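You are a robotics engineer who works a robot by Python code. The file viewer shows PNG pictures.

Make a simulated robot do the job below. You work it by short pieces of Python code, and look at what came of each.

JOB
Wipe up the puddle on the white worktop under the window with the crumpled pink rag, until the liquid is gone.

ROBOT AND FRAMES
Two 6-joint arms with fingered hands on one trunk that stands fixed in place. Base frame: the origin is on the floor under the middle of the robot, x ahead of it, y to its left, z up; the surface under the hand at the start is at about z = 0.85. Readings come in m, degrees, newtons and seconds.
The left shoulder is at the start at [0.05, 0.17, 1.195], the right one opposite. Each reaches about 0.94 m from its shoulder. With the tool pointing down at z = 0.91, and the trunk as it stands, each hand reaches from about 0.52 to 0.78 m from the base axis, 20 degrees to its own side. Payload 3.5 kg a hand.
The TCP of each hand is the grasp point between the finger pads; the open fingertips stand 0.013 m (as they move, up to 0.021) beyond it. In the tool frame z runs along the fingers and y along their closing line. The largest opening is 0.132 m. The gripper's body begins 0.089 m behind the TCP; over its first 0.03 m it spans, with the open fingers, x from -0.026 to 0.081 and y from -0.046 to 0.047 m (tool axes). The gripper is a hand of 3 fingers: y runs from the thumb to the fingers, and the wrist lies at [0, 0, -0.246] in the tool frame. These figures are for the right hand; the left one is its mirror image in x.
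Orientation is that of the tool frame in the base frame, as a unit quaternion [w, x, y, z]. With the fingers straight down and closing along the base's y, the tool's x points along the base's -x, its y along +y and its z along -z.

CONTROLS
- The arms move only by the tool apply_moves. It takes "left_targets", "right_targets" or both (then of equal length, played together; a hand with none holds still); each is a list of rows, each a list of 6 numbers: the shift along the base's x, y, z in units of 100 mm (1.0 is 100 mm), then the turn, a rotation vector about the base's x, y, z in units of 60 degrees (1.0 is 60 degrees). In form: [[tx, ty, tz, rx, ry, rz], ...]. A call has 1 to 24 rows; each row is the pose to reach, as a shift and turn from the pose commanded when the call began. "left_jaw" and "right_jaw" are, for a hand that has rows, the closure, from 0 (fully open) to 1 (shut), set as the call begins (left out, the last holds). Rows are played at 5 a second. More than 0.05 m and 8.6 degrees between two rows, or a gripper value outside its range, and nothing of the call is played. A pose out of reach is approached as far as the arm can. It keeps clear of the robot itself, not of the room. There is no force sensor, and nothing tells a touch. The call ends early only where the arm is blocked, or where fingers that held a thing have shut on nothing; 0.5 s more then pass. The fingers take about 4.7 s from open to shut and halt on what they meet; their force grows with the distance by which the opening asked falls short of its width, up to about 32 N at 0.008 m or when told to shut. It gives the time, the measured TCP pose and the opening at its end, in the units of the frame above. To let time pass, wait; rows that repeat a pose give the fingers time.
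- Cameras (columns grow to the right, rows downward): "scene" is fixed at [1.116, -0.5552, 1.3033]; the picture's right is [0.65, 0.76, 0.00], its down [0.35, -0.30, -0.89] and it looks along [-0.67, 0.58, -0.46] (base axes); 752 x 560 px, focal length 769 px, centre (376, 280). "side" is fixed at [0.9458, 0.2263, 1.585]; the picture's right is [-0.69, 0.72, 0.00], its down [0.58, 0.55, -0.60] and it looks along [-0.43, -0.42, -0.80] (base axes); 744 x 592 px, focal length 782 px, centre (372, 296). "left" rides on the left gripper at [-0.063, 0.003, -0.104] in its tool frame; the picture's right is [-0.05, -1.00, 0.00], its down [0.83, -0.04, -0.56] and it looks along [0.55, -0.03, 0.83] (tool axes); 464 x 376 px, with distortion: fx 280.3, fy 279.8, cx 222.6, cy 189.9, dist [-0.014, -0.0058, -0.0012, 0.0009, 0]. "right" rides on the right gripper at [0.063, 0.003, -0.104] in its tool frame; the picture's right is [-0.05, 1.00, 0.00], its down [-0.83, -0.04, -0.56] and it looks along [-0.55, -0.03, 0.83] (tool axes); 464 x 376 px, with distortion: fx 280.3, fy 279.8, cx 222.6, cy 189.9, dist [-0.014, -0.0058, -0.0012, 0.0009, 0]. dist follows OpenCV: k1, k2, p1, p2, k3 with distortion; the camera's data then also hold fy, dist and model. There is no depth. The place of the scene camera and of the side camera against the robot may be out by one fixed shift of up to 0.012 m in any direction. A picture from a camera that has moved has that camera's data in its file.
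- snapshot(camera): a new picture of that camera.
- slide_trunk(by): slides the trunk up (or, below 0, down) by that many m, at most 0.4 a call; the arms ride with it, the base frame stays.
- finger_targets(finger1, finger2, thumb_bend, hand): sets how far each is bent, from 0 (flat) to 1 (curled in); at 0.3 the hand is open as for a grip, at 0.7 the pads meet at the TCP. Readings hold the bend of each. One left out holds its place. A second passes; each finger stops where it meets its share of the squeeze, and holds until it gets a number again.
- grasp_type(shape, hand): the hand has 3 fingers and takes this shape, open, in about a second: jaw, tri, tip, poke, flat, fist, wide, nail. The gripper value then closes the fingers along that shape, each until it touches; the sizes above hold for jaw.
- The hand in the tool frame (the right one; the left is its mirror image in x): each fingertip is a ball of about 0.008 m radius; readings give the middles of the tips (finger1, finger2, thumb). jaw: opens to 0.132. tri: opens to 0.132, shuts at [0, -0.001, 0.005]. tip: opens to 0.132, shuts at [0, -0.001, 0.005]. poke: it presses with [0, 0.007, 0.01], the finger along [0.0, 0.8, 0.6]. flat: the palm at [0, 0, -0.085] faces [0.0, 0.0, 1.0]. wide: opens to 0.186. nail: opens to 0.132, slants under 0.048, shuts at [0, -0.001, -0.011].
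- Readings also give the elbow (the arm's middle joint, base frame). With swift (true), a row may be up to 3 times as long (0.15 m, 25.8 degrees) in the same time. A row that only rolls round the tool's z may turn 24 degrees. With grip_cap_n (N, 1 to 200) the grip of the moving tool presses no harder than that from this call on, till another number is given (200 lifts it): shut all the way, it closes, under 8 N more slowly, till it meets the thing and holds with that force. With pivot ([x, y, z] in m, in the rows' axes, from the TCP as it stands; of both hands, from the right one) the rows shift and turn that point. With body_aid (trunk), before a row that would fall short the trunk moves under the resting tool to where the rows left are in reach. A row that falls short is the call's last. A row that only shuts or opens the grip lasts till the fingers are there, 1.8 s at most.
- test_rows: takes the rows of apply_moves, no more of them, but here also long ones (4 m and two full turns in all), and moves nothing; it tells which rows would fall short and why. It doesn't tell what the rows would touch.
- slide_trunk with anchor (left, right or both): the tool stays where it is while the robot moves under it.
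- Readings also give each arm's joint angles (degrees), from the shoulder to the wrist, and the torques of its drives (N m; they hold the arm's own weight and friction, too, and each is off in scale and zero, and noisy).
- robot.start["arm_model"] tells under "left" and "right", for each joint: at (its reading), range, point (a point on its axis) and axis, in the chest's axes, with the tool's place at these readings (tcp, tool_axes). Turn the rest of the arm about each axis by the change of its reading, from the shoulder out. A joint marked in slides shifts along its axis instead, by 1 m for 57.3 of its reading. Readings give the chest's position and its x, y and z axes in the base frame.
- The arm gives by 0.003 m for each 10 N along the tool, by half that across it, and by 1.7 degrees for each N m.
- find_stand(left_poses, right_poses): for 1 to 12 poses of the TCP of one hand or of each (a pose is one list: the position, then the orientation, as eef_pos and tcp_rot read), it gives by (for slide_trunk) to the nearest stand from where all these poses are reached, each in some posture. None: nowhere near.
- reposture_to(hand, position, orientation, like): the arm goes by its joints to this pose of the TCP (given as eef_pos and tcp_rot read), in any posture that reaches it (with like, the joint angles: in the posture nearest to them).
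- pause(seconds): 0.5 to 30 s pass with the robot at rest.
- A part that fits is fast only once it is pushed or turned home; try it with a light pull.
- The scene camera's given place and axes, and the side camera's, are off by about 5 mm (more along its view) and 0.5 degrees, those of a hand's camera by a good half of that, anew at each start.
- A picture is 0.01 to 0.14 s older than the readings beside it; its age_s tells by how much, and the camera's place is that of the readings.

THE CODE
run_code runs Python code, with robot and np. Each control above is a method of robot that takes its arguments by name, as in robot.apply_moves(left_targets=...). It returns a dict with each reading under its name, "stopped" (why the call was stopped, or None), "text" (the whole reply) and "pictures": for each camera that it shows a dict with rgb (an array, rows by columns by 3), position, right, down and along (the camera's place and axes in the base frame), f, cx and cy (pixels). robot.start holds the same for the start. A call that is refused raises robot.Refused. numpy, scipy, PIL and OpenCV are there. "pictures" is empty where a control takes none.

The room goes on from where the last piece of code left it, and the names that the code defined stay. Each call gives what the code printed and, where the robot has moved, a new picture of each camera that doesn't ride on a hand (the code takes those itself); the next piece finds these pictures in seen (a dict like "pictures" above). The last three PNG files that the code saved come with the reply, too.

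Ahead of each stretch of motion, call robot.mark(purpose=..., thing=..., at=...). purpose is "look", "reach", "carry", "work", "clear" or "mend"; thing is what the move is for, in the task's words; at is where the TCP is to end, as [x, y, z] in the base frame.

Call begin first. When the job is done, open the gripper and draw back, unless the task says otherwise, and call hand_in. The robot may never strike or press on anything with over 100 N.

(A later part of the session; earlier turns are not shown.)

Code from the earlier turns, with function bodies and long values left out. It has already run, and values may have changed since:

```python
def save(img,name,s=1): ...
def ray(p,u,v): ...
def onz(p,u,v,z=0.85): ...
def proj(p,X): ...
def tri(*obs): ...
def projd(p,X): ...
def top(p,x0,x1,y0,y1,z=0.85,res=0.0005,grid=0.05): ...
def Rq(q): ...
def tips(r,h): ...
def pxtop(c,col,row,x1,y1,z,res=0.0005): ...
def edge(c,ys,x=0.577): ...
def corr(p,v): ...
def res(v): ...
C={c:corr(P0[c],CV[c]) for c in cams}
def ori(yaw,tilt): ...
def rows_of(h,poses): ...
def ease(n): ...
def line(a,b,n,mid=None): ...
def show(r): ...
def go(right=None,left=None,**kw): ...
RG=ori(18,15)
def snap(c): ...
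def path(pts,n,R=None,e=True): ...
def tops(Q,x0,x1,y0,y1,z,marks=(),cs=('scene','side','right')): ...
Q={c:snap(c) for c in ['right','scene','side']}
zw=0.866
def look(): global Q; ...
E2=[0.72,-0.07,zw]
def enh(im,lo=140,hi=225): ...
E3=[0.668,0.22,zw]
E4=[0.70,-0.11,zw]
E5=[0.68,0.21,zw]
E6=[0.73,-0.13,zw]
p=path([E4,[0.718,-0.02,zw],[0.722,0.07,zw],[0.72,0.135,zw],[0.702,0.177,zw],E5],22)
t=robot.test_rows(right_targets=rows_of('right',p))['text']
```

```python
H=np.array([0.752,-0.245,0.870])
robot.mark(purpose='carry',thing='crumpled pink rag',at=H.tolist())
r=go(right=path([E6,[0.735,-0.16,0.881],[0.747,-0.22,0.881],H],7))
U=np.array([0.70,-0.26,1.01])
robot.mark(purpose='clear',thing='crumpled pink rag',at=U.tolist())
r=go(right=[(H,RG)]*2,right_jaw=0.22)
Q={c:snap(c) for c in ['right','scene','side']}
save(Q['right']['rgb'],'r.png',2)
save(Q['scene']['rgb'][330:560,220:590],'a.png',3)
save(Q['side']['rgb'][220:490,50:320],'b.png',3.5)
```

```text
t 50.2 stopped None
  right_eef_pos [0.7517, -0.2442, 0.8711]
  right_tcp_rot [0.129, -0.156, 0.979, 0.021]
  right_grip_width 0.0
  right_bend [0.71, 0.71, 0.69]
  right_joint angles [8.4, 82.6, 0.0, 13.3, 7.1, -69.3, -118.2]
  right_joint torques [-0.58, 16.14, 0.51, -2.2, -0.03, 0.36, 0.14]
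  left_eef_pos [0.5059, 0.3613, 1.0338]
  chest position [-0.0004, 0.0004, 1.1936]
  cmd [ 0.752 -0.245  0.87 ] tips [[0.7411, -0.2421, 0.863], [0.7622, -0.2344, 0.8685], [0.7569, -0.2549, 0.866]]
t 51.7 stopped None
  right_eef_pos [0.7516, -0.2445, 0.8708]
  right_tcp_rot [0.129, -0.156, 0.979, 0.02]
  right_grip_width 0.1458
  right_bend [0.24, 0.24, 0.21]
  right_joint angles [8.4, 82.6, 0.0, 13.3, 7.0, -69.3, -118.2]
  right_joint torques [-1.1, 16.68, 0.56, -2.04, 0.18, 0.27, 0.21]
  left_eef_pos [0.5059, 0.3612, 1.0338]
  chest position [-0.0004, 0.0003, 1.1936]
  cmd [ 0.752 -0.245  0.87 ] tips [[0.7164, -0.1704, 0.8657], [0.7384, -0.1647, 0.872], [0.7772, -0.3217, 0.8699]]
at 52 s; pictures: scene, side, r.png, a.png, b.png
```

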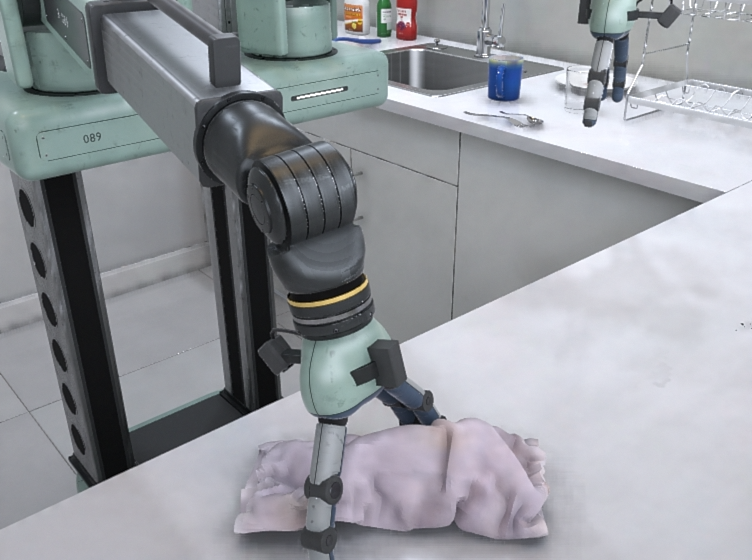

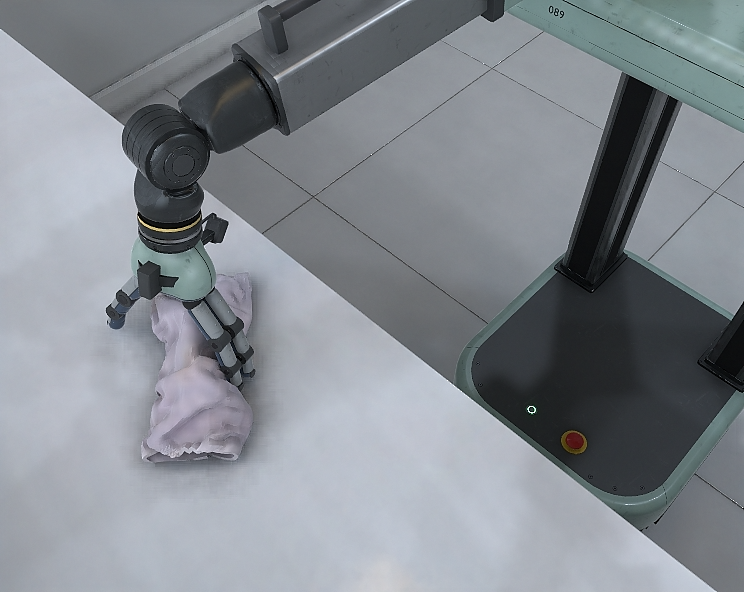

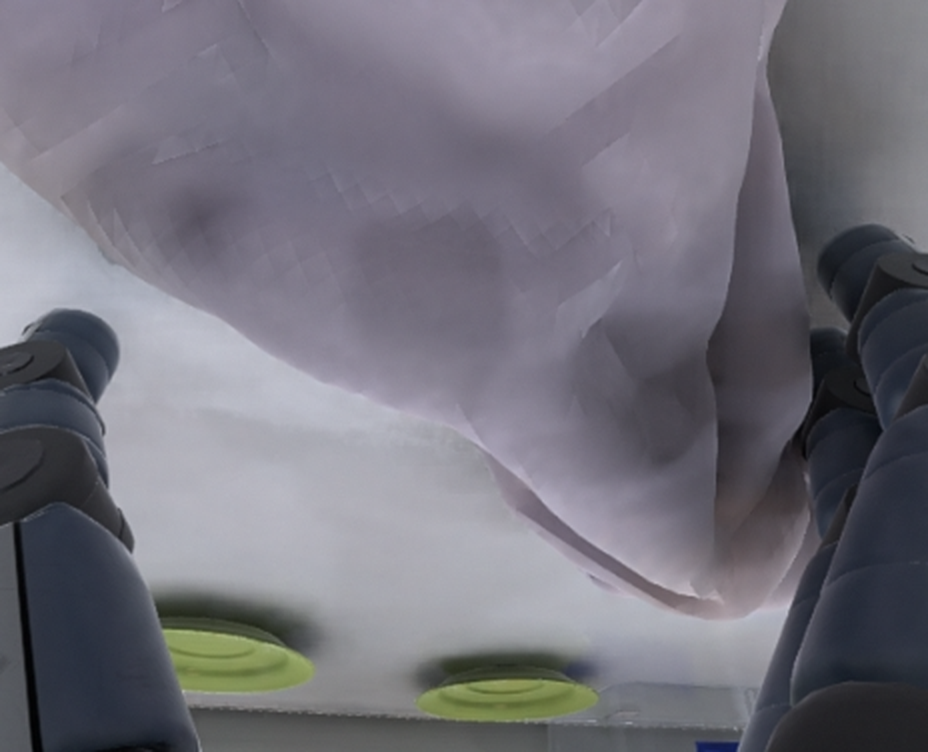

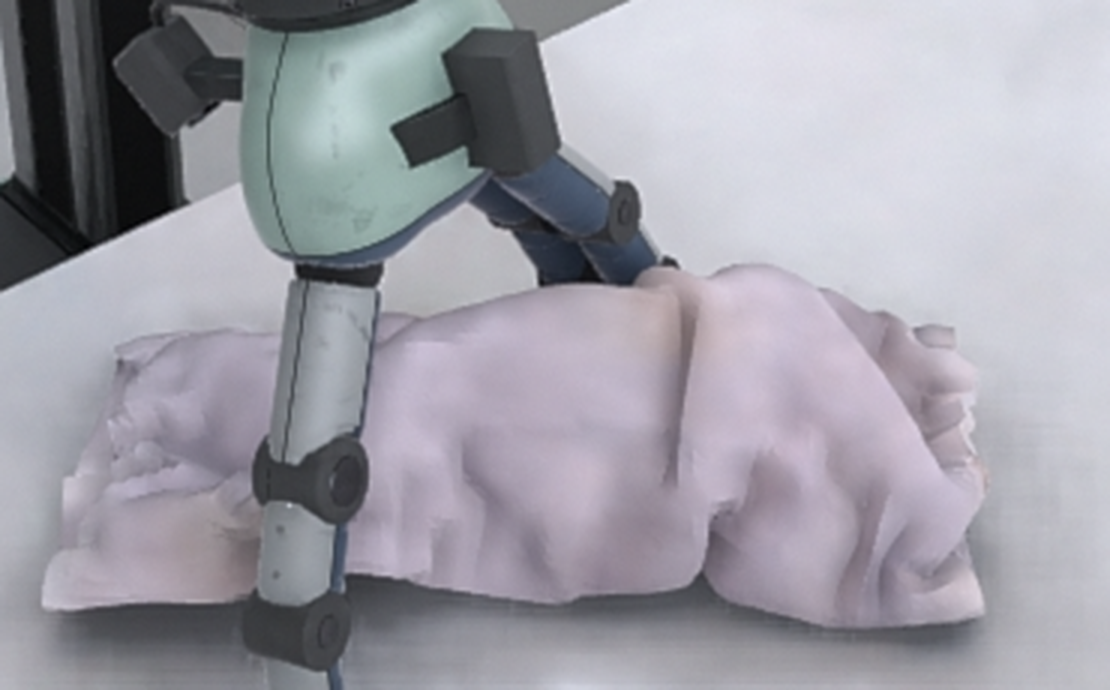

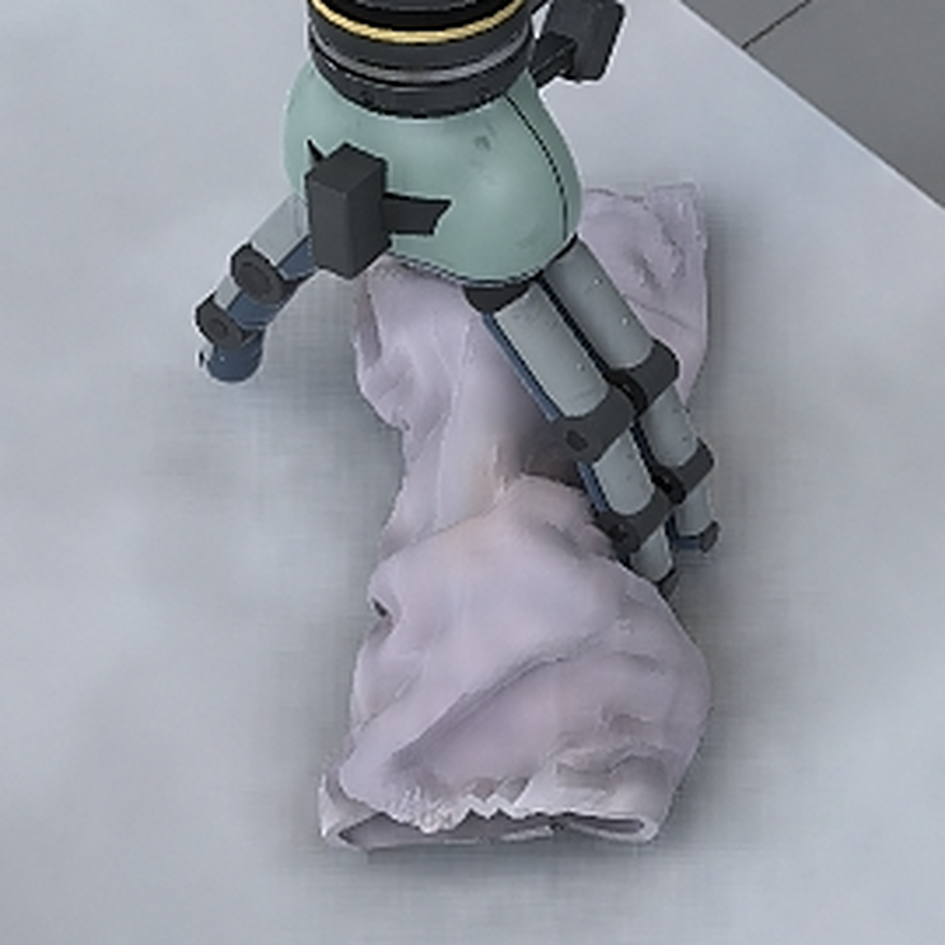

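```python
U=np.array([0.68,-0.245,1.02])
robot.mark(purpose='clear',thing='crumpled pink rag',at=U.tolist())
r=go(right=path([H,H+[-0.014,0.006,0.02],H+[-0.035,0.006,0.07],U],7))
Q={c:snap(c) for c in ['right','scene','side','left']}
save(np.hstack([Q['right']['rgb'],Q['left']['rgb']]),'r.png',1.8)
save(enh(np.vstack([top(Q[c],0.56,0.9,-0.4,0.32,0.85) for c in ['scene','side']])),'top.png')
save(np.hstack([top(C['side'],0.6,0.95,-0.38,-0.08,0.87),top(Q['side'],0.6,0.95,-0.38,-0.08,0.87)]),'top2.png')
```

```text
t 53.7 stopped None
  right_eef_pos [0.681, -0.2452, 1.0208]
  right_tcp_rot [0.129, -0.156, 0.979, 0.02]
  right_grip_width 0.1458
  right_bend [0.24, 0.24, 0.21]
  right_joint angles [9.4, 96.4, 0.0, 9.2, 6.9, -83.1, -117.5]
  right_joint torques [-1.25, 15.3, 0.6, 4.88, 0.16, 0.2, 0.19]
  left_eef_pos [0.5058, 0.3613, 1.0338]
  chest position [-0.0005, 0.0003, 1.1936]
  cmd [ 0.68  -0.245  1.02 ] tips [[0.6458, -0.1711, 1.0157], [0.6674, -0.1644, 1.0218], [0.7066, -0.3224, 1.0199]]
at 54 s; pictures: scene, side, r.png, top.png, top2.png
```

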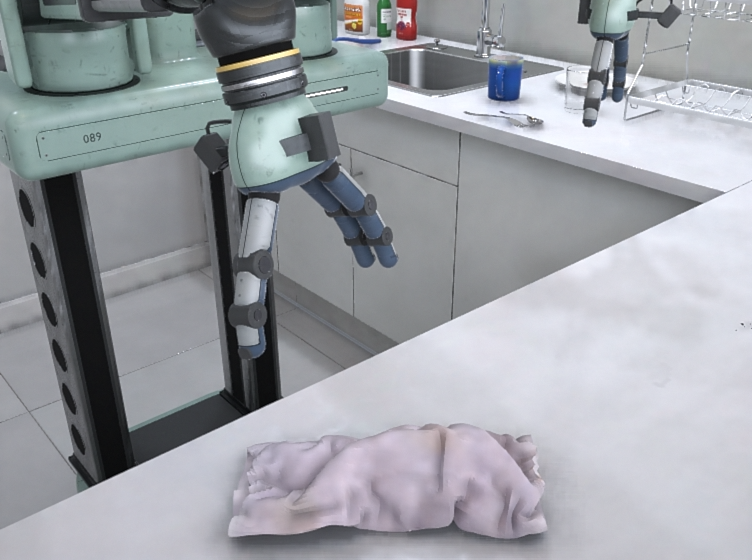

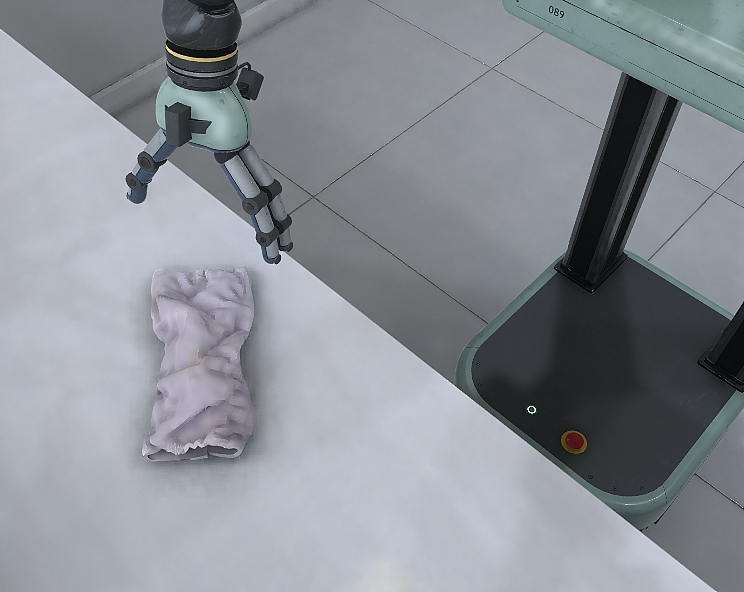

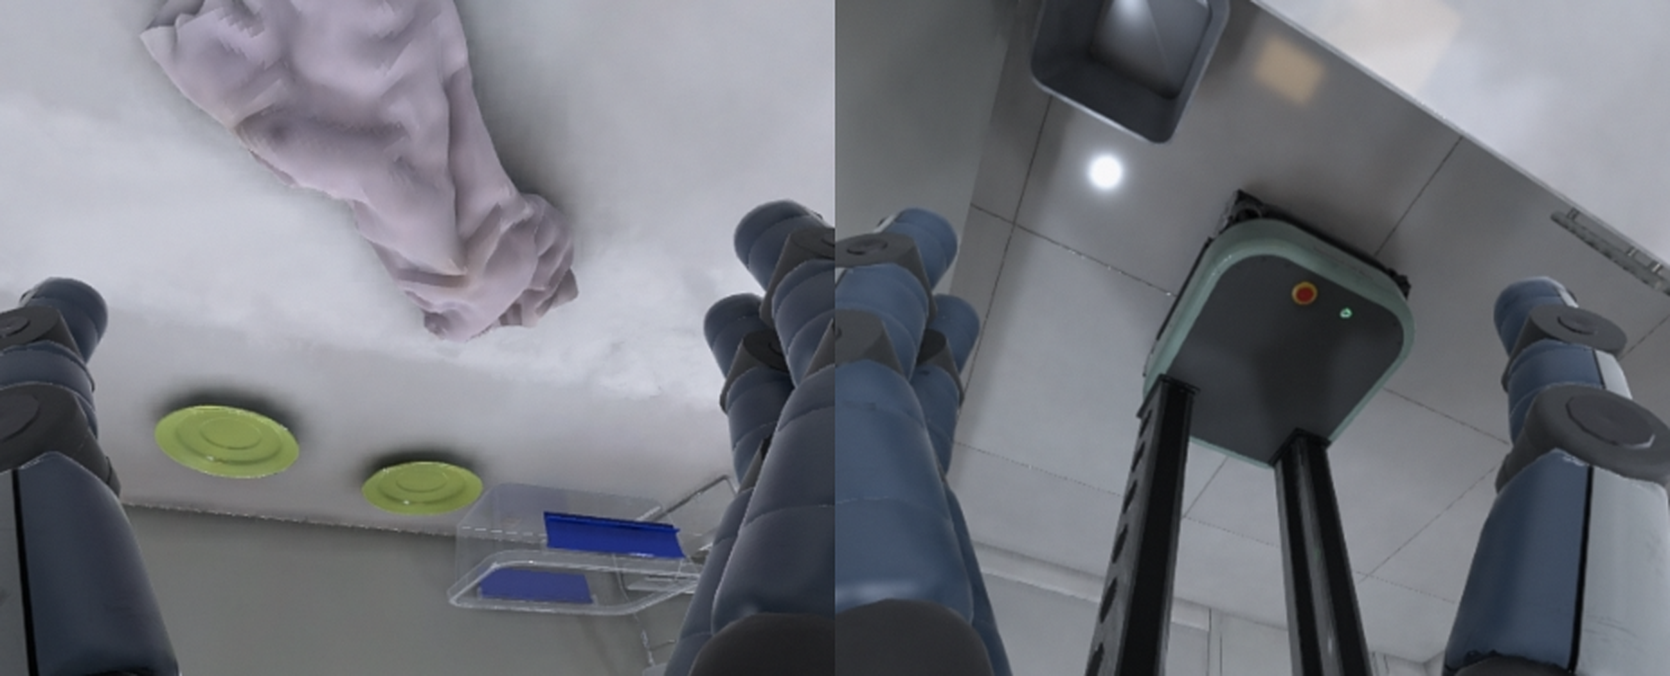

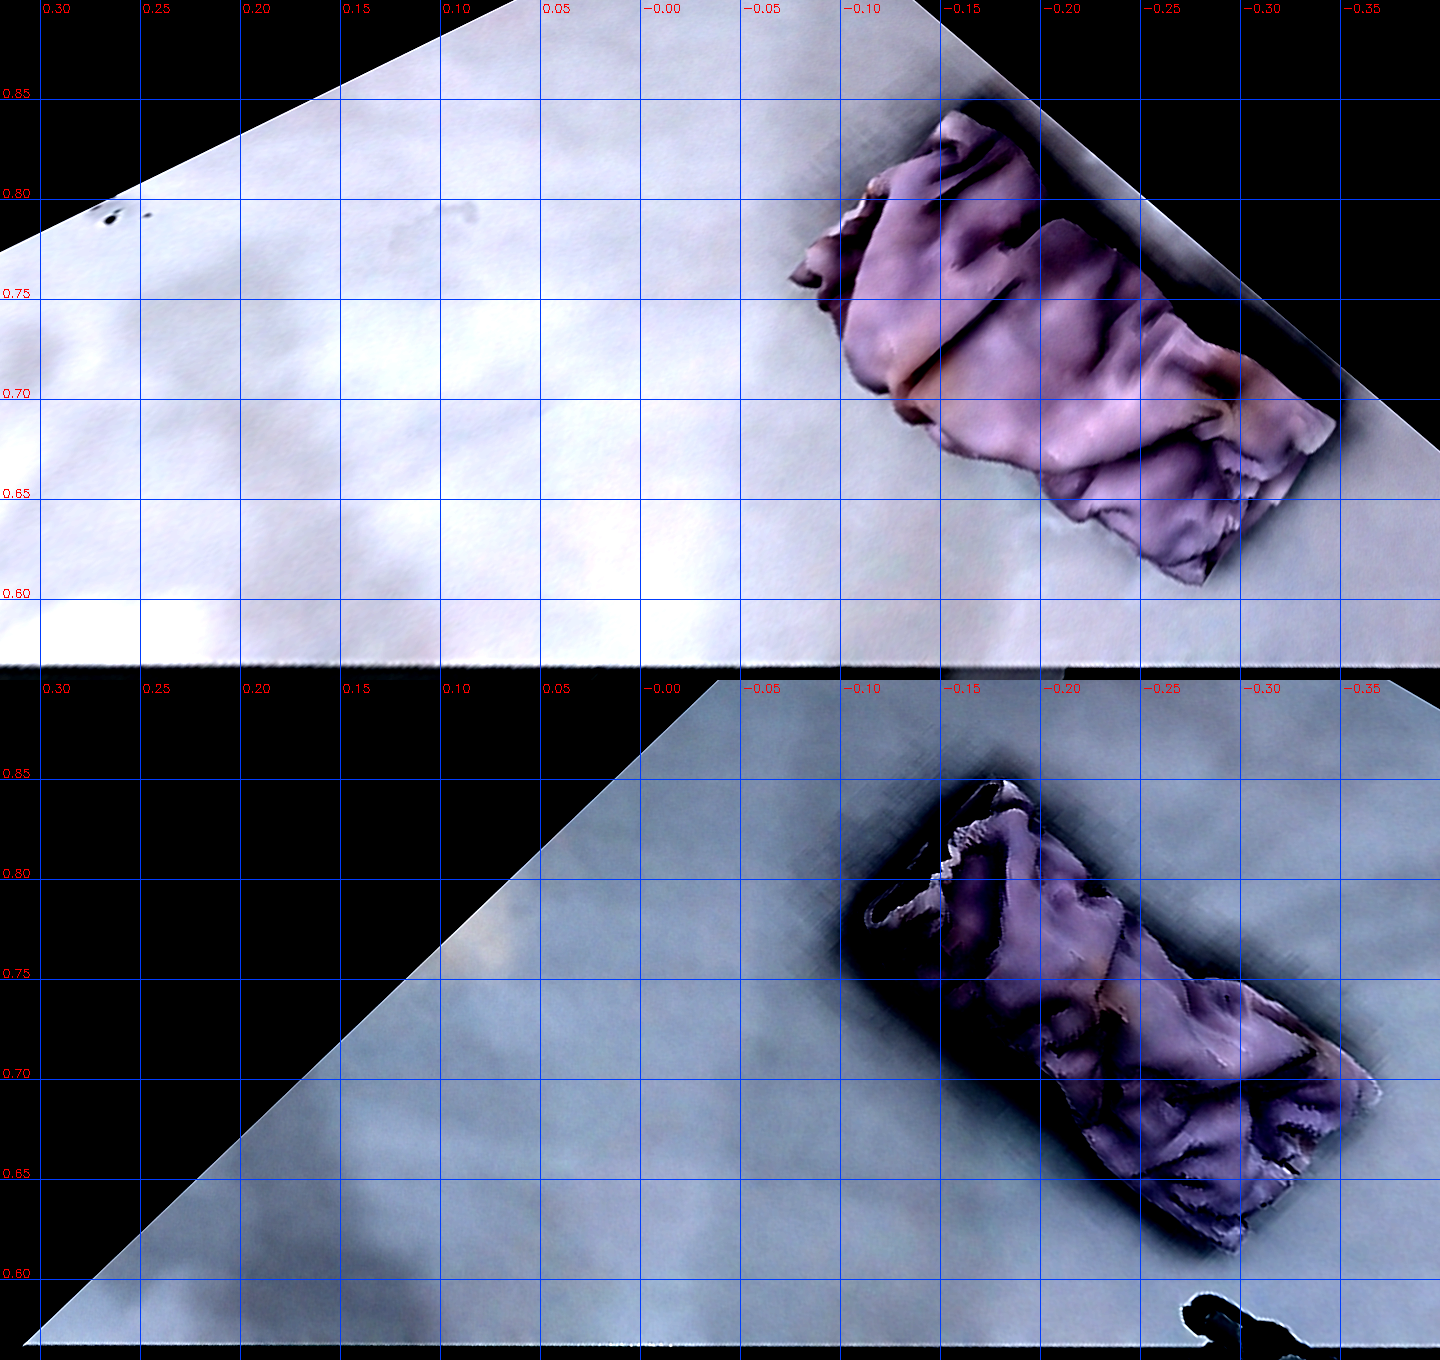

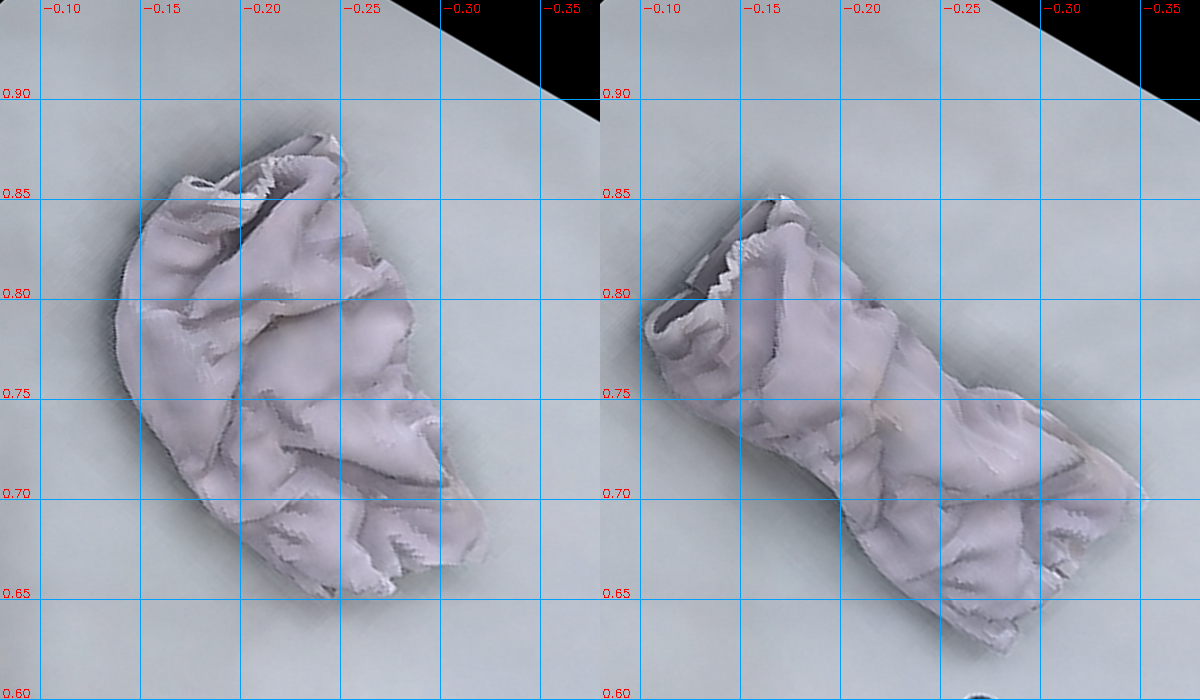

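Request:
hand_in()

```text
Handed in.
```

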